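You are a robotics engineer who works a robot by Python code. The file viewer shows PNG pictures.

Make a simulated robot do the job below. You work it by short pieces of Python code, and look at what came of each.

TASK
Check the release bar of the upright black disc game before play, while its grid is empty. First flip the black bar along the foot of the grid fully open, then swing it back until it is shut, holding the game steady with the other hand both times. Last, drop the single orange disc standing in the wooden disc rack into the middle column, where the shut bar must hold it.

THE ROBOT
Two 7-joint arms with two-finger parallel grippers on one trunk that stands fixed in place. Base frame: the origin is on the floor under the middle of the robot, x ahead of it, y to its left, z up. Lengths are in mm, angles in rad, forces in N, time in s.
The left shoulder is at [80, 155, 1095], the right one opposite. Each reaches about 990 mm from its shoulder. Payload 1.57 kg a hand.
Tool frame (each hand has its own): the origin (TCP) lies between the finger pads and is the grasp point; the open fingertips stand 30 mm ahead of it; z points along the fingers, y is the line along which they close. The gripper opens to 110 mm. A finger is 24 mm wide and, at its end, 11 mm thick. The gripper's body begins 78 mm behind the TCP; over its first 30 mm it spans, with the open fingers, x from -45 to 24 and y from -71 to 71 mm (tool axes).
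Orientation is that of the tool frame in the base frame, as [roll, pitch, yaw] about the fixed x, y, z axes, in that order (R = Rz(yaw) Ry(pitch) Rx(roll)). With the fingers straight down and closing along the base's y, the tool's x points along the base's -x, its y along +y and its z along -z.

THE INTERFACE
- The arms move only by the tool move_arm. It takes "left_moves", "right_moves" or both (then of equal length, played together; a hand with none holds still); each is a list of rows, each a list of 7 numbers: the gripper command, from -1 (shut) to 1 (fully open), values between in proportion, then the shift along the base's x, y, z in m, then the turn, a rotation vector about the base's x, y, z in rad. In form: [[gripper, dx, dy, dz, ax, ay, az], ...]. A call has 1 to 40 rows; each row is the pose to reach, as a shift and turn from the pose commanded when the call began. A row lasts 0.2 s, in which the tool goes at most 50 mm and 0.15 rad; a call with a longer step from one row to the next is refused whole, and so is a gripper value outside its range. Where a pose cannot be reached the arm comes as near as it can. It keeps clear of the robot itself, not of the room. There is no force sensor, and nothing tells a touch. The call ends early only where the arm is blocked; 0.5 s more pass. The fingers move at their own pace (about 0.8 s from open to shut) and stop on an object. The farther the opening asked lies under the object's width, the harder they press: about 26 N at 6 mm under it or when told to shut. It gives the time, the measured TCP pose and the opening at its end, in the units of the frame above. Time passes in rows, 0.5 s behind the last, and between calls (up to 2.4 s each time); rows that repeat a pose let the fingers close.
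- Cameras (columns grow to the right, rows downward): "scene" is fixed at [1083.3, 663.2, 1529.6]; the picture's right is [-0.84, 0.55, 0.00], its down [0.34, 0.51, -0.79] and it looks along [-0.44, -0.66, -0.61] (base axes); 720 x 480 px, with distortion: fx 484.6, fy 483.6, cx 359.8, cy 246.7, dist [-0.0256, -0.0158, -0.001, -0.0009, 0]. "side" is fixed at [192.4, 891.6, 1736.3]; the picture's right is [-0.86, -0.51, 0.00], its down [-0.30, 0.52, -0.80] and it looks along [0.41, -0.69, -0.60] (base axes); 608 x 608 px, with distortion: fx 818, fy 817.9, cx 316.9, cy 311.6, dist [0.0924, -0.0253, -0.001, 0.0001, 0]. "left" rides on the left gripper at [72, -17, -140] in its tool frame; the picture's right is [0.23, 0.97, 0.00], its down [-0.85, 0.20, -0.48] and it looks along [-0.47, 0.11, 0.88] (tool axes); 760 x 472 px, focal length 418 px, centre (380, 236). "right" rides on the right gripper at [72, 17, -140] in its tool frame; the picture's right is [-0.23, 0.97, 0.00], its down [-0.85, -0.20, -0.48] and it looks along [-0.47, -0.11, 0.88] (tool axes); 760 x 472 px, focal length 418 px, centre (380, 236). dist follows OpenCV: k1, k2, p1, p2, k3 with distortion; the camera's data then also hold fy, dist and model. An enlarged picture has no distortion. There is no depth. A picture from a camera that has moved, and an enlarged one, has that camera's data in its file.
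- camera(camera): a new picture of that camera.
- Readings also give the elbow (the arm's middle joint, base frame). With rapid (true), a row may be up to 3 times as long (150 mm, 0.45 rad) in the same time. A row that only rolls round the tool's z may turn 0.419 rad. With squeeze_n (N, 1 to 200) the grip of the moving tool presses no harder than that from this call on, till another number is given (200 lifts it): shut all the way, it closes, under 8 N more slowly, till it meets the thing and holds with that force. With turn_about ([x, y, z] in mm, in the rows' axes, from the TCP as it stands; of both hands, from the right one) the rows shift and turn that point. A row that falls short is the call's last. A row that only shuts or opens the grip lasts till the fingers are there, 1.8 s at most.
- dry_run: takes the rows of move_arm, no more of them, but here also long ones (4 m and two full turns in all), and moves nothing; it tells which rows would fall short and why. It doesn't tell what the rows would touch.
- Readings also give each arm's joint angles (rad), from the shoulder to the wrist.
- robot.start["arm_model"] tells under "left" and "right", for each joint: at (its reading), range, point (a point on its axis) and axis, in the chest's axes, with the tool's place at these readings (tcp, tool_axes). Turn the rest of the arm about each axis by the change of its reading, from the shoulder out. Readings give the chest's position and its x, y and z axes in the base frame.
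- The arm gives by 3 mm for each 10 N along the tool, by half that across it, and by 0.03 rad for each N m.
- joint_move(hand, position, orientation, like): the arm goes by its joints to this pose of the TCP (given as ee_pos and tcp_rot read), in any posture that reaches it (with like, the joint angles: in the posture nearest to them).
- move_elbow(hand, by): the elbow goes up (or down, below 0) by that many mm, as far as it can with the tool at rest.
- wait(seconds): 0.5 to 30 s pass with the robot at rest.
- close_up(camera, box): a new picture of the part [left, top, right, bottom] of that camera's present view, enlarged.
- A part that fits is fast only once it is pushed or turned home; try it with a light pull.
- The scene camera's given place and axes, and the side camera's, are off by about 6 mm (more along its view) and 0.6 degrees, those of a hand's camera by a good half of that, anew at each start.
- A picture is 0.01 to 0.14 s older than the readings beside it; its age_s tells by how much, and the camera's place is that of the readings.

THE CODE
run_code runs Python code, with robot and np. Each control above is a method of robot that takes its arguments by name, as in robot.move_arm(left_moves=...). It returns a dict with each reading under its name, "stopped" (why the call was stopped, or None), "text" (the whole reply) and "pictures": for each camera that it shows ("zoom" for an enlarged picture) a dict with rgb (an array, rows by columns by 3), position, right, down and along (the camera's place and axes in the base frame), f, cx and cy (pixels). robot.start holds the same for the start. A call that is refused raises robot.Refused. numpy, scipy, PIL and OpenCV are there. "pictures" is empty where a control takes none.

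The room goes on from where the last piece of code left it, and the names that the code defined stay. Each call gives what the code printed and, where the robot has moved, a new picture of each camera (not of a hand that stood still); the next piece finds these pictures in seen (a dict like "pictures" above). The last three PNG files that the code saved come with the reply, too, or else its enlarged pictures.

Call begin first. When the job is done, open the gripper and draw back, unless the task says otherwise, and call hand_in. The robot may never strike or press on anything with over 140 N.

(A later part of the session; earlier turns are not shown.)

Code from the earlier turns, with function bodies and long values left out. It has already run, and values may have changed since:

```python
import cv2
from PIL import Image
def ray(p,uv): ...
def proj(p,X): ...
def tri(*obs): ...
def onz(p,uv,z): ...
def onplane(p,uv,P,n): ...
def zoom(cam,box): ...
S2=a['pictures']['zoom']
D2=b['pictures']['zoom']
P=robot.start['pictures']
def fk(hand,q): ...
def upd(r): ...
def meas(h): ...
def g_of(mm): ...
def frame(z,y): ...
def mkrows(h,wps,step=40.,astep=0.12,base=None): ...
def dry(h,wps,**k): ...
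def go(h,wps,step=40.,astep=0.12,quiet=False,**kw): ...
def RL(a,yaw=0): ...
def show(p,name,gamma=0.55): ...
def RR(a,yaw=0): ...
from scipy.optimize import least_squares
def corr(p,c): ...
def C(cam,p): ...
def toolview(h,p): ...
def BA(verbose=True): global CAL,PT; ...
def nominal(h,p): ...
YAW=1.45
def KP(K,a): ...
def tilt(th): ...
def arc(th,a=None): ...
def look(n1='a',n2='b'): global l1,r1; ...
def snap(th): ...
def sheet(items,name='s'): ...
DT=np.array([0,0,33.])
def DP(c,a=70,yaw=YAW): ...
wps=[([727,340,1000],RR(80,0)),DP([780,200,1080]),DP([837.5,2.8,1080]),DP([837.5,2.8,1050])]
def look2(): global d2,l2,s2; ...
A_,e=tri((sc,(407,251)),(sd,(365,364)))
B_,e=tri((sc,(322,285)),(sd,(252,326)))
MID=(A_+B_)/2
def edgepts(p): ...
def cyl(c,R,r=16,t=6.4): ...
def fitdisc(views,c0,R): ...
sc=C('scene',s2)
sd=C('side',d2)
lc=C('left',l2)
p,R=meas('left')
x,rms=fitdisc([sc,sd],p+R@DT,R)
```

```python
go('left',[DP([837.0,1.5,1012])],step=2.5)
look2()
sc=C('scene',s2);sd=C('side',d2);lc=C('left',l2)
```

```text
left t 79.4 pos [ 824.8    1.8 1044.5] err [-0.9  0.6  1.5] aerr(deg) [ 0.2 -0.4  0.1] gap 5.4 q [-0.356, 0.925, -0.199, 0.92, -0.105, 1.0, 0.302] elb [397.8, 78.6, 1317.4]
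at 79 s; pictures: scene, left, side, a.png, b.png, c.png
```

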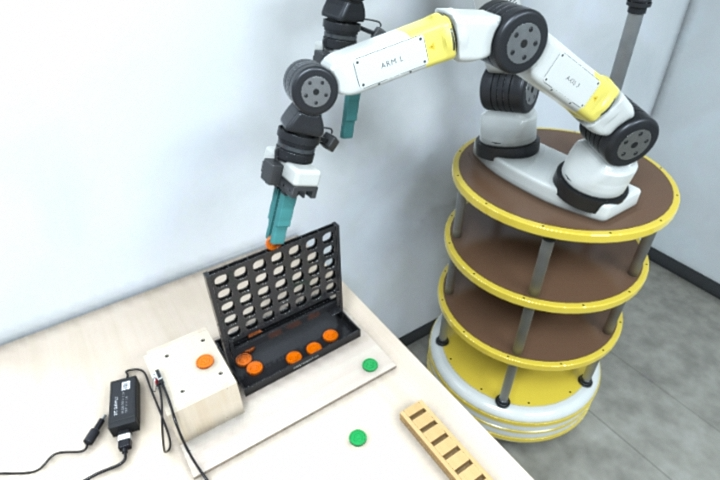

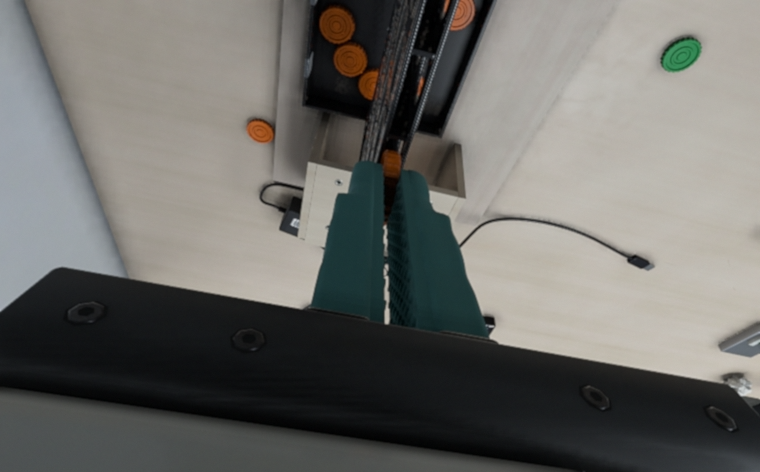

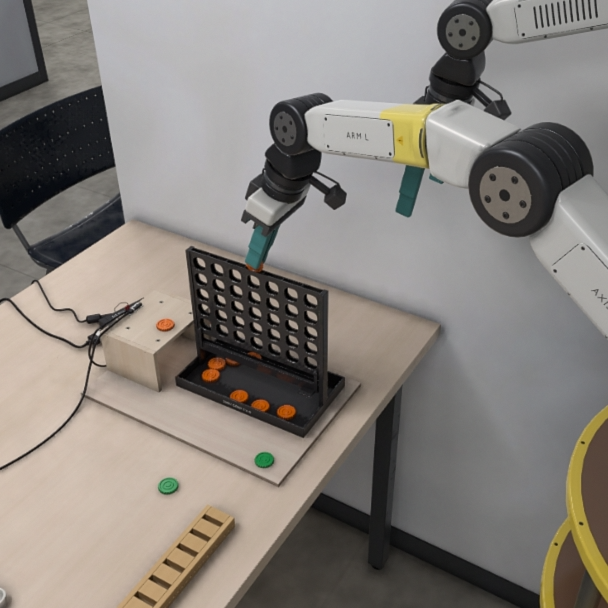

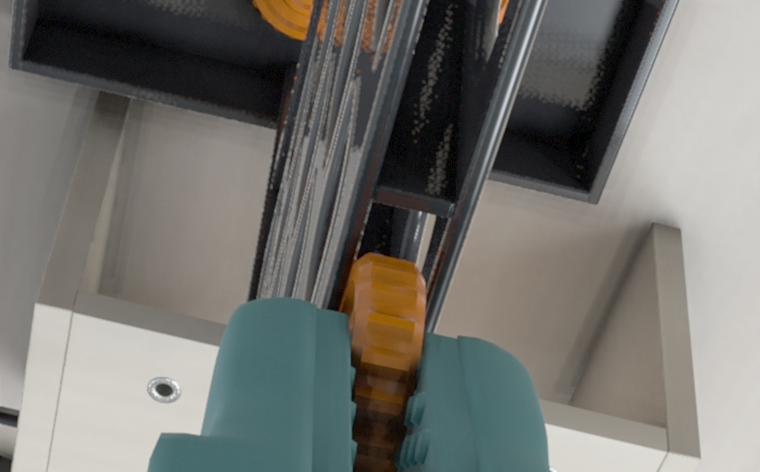

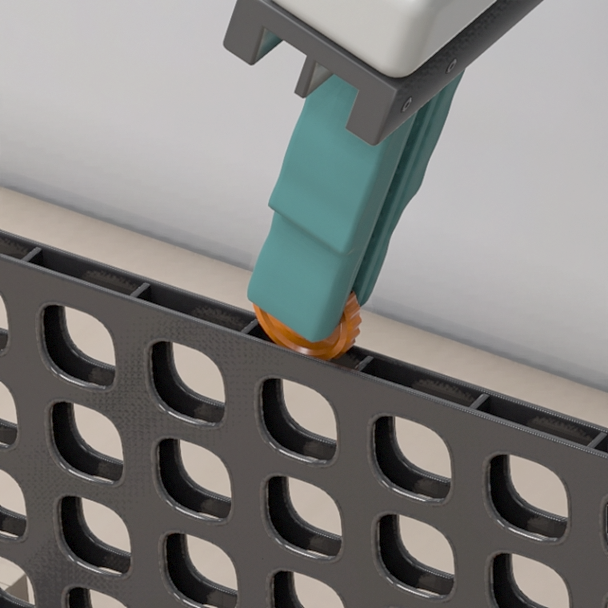

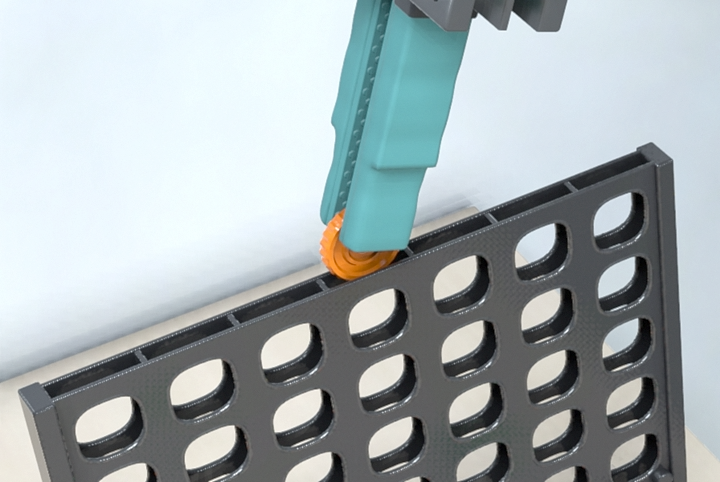

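```python
go('left',[DP([837.2,1.6,1004])],step=2.5)
look2()
```

```text
left t 80.6 pos [ 825.8    2.  1035.5] err [-0.1  0.7  0.5] aerr(deg) [ 0.2 -0.4  0.1] gap 5.4 q [-0.354, 0.932, -0.199, 0.932, -0.105, 0.983, 0.302] elb [397.4, 80.5, 1314.7]
at 81 s; pictures: scene, left, side, a.png, b.png, c.png
```

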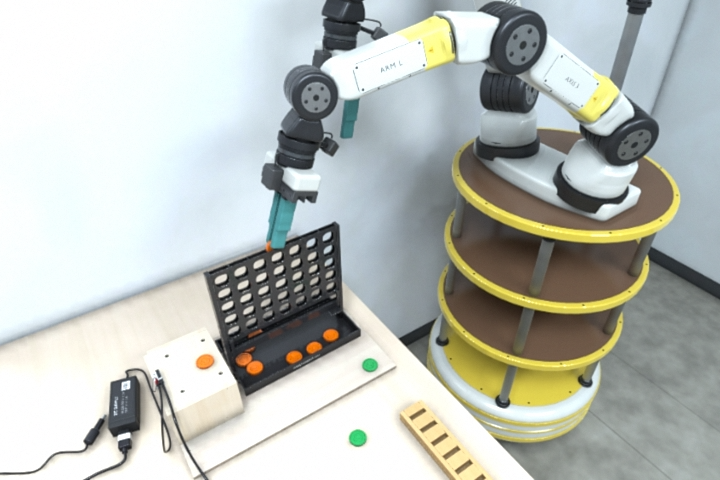

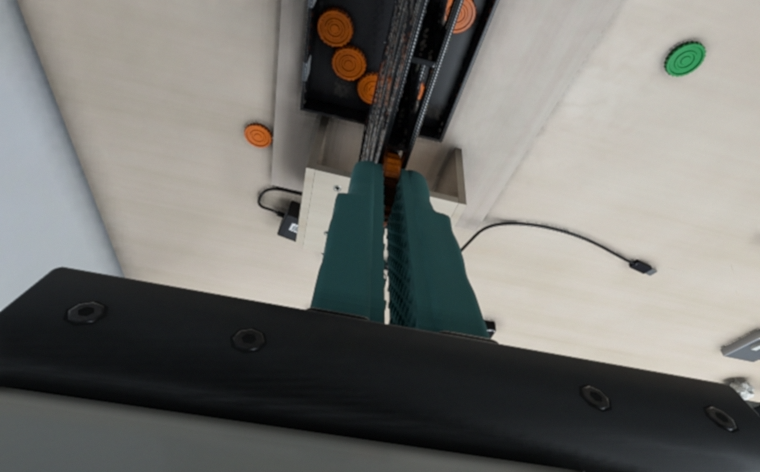

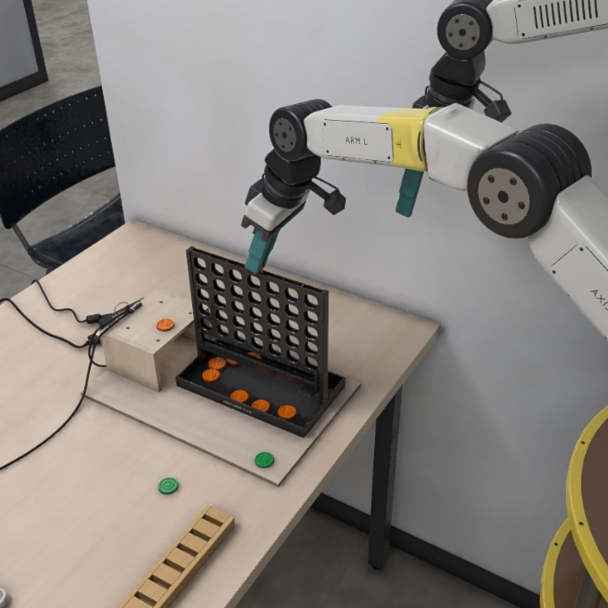

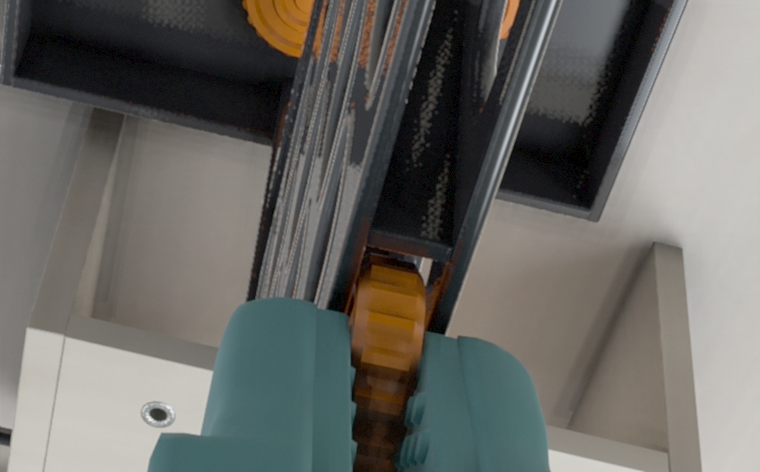

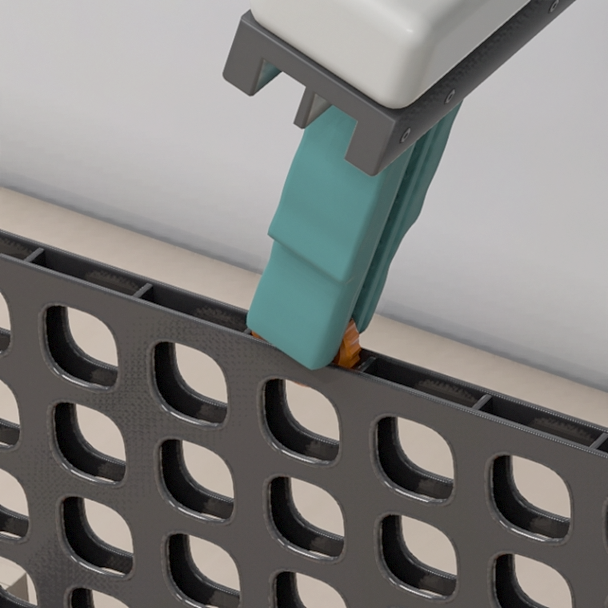

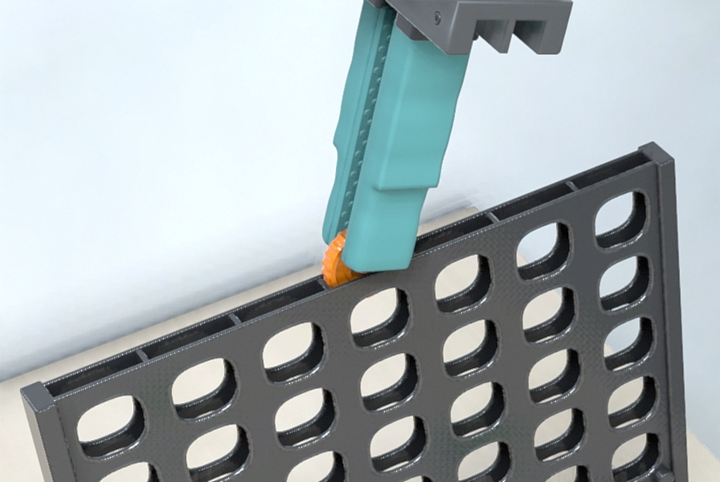

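```python
go('left',[(None,None,g_of(22))]*4)
upd(robot.wait(seconds=1.0))
go('left',[DP([835,1.6,1070])],step=15)
s=zoom('scene',[190,210,390,410]);show(s,'a',0.8)
d=zoom('side',[160,235,370,445]);show(d,'b',0.7)
d=zoom('side',[215,320,305,410]);show(d,'c',0.7)
```

```text
left t 82.0 pos [ 826.     2.4 1034.8] err [ 0.1  1.1 -0.2] aerr(deg) [ 0.1 -0.2  0. ] gap 21.3 q [-0.354, 0.934, -0.199, 0.925, -0.105, 0.986, 0.302] elb [399.9, 79.8, 1310.7]
left t 84.5 pos [ 822.6    2.7 1101.3] err [-1.1  1.4  0.3] aerr(deg) [ 0.1 -0.2  0. ] gap 21.3 q [-0.358, 0.906, -0.195, 0.789, -0.103, 1.15, 0.286] elb [392.4, 80.0, 1321.6]
at 84 s; pictures: scene, left, side, a.png, b.png, c.png
```

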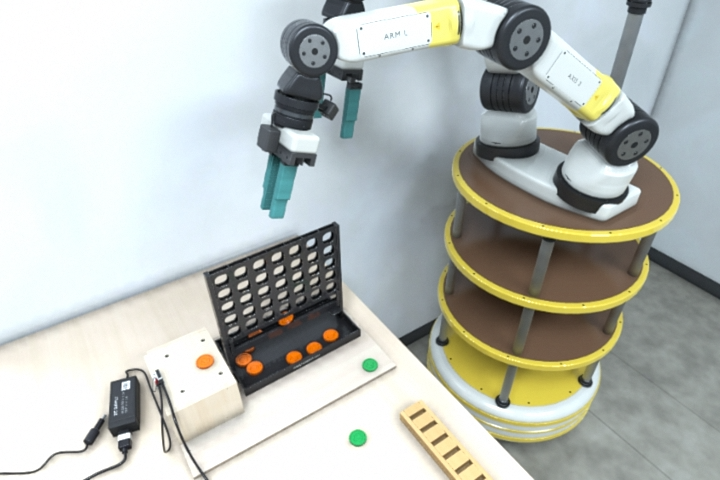

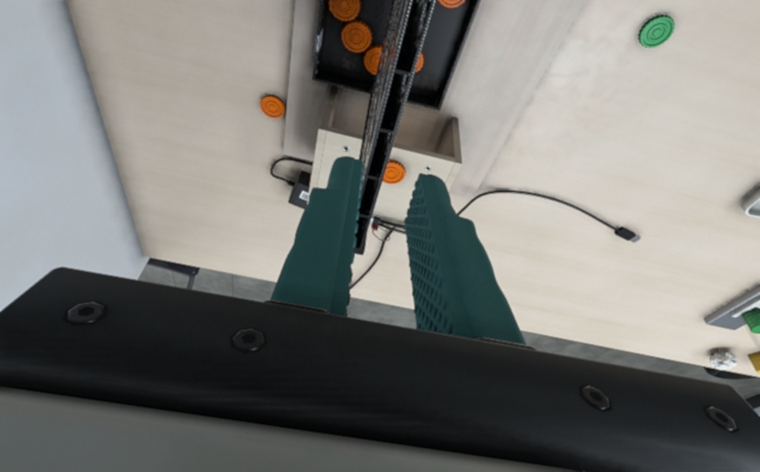

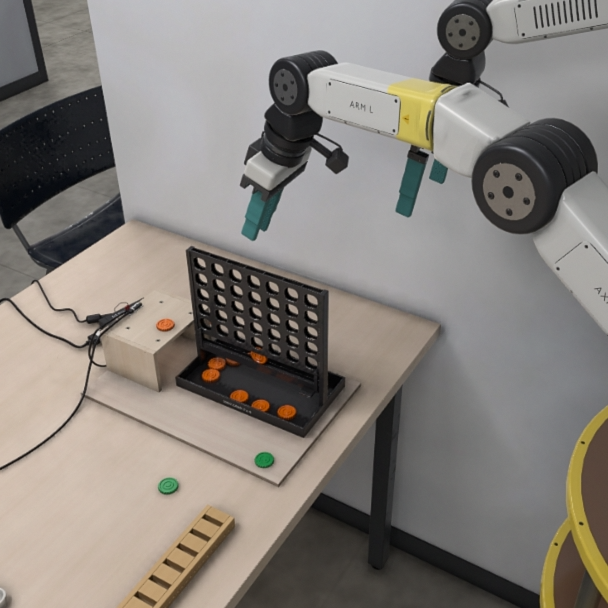

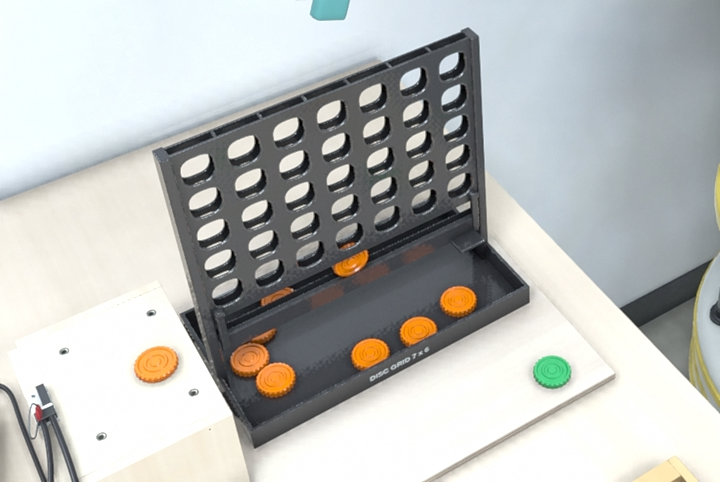

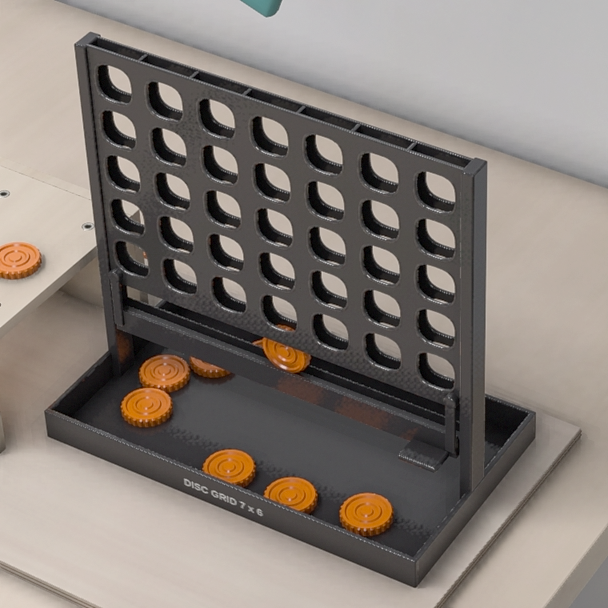

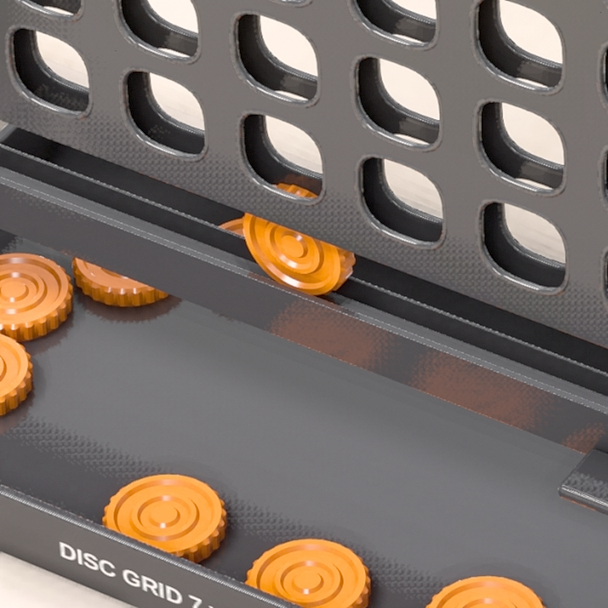

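```python
go('left',[([760,60,1150],RR(75,0),1),([560,210,1220],RR(88,0))],step=35)
upd(robot.wait(seconds=3))
s=zoom('scene',[290,280,370,350]);d=zoom('side',[270,345,350,425])
Image.fromarray(np.hstack([D2['rgb'],d['rgb']])).save('a.png')
Image.fromarray(np.hstack([S2['rgb'],s['rgb']])).save('b.png')
d=zoom('side',[160,235,370,445]);show(d,'c',0.7)
```

```text
left t 87.8 pos [ 559.8  210.4 1222.7] err [-0.2  0.4  2.7] aerr(deg) [-0.  -0.6 -0.1] gap 109.9 q [-0.192, 0.202, -0.222, 1.485, -0.117, 1.41, -0.014] elb [192.5, 204.0, 1466.5]
at 91 s; pictures: scene, left, side, a.png, b.png, c.png
```

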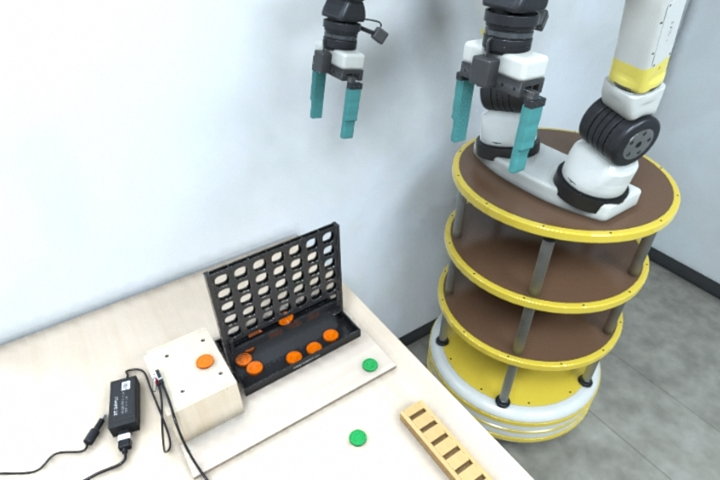

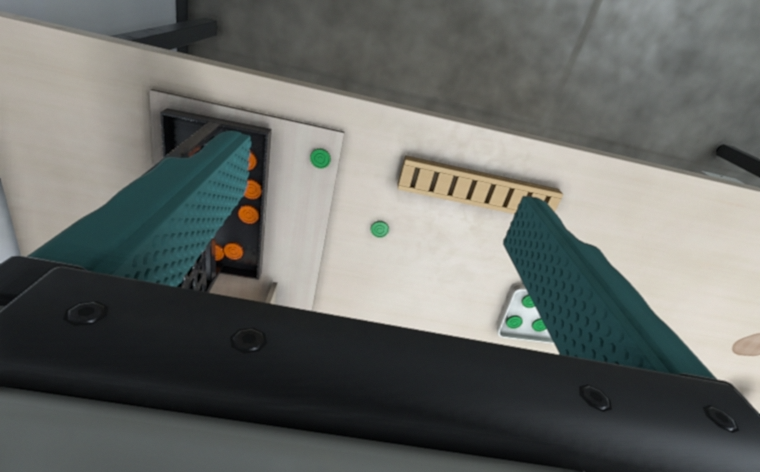

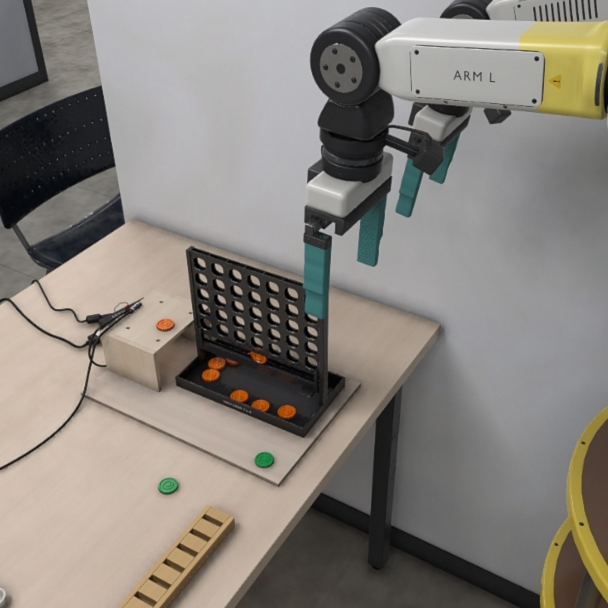

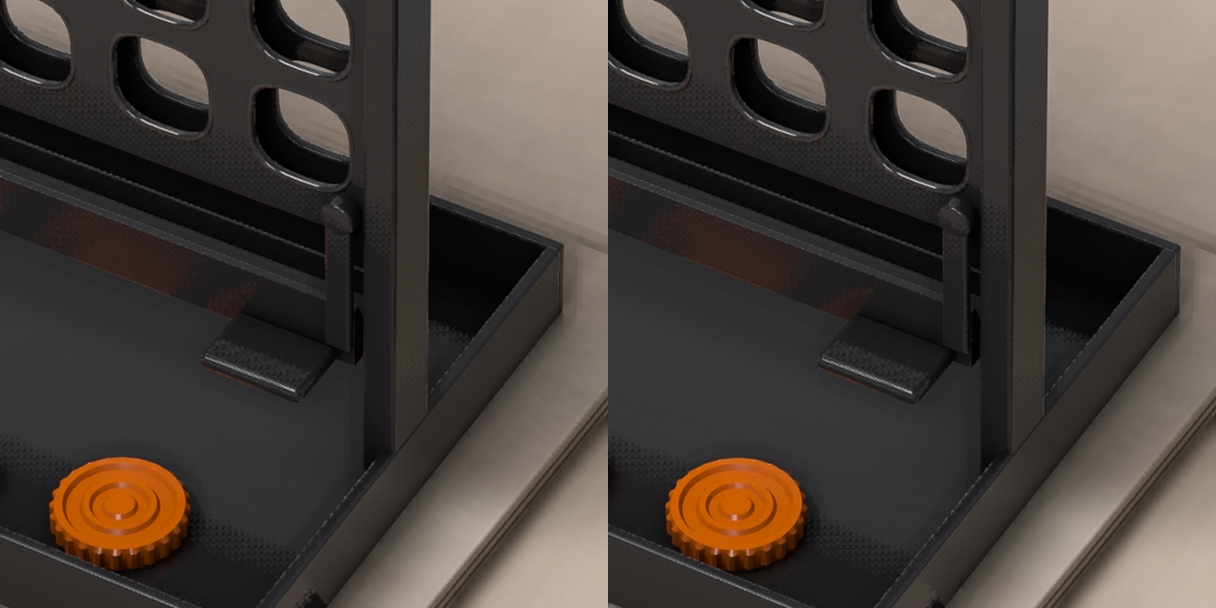

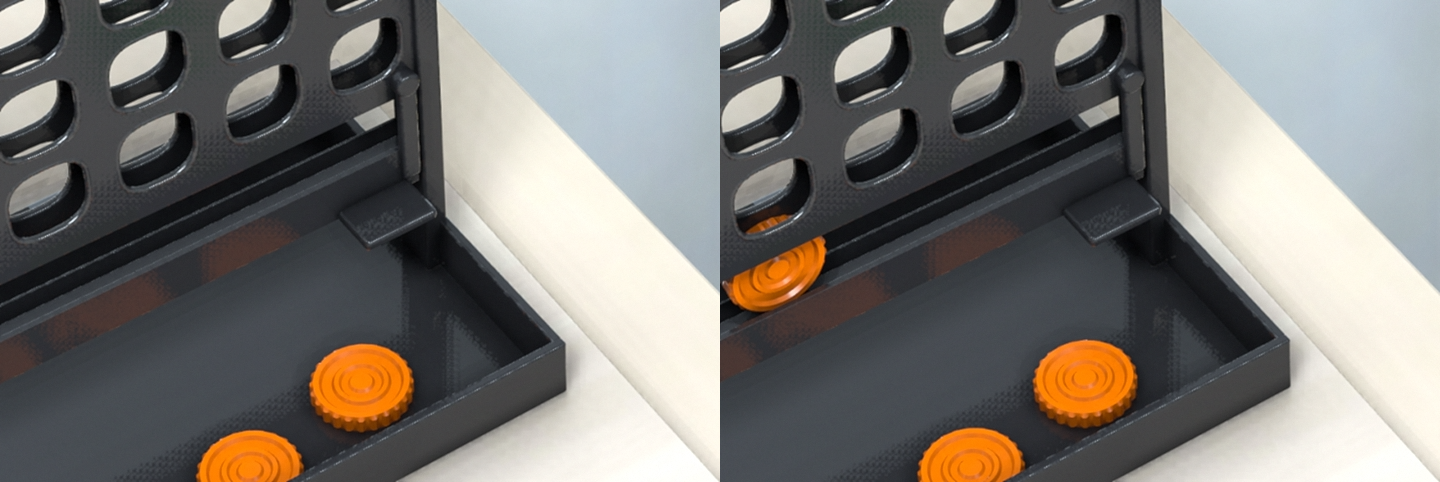

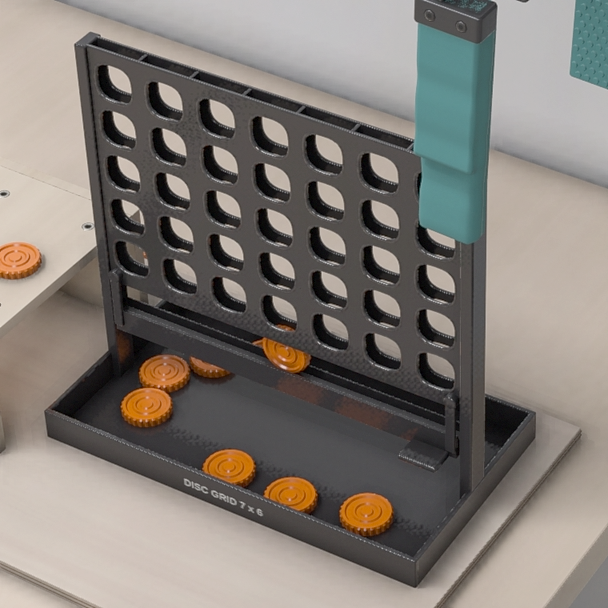

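Request:
hand_in()

```text
Handed in.
```

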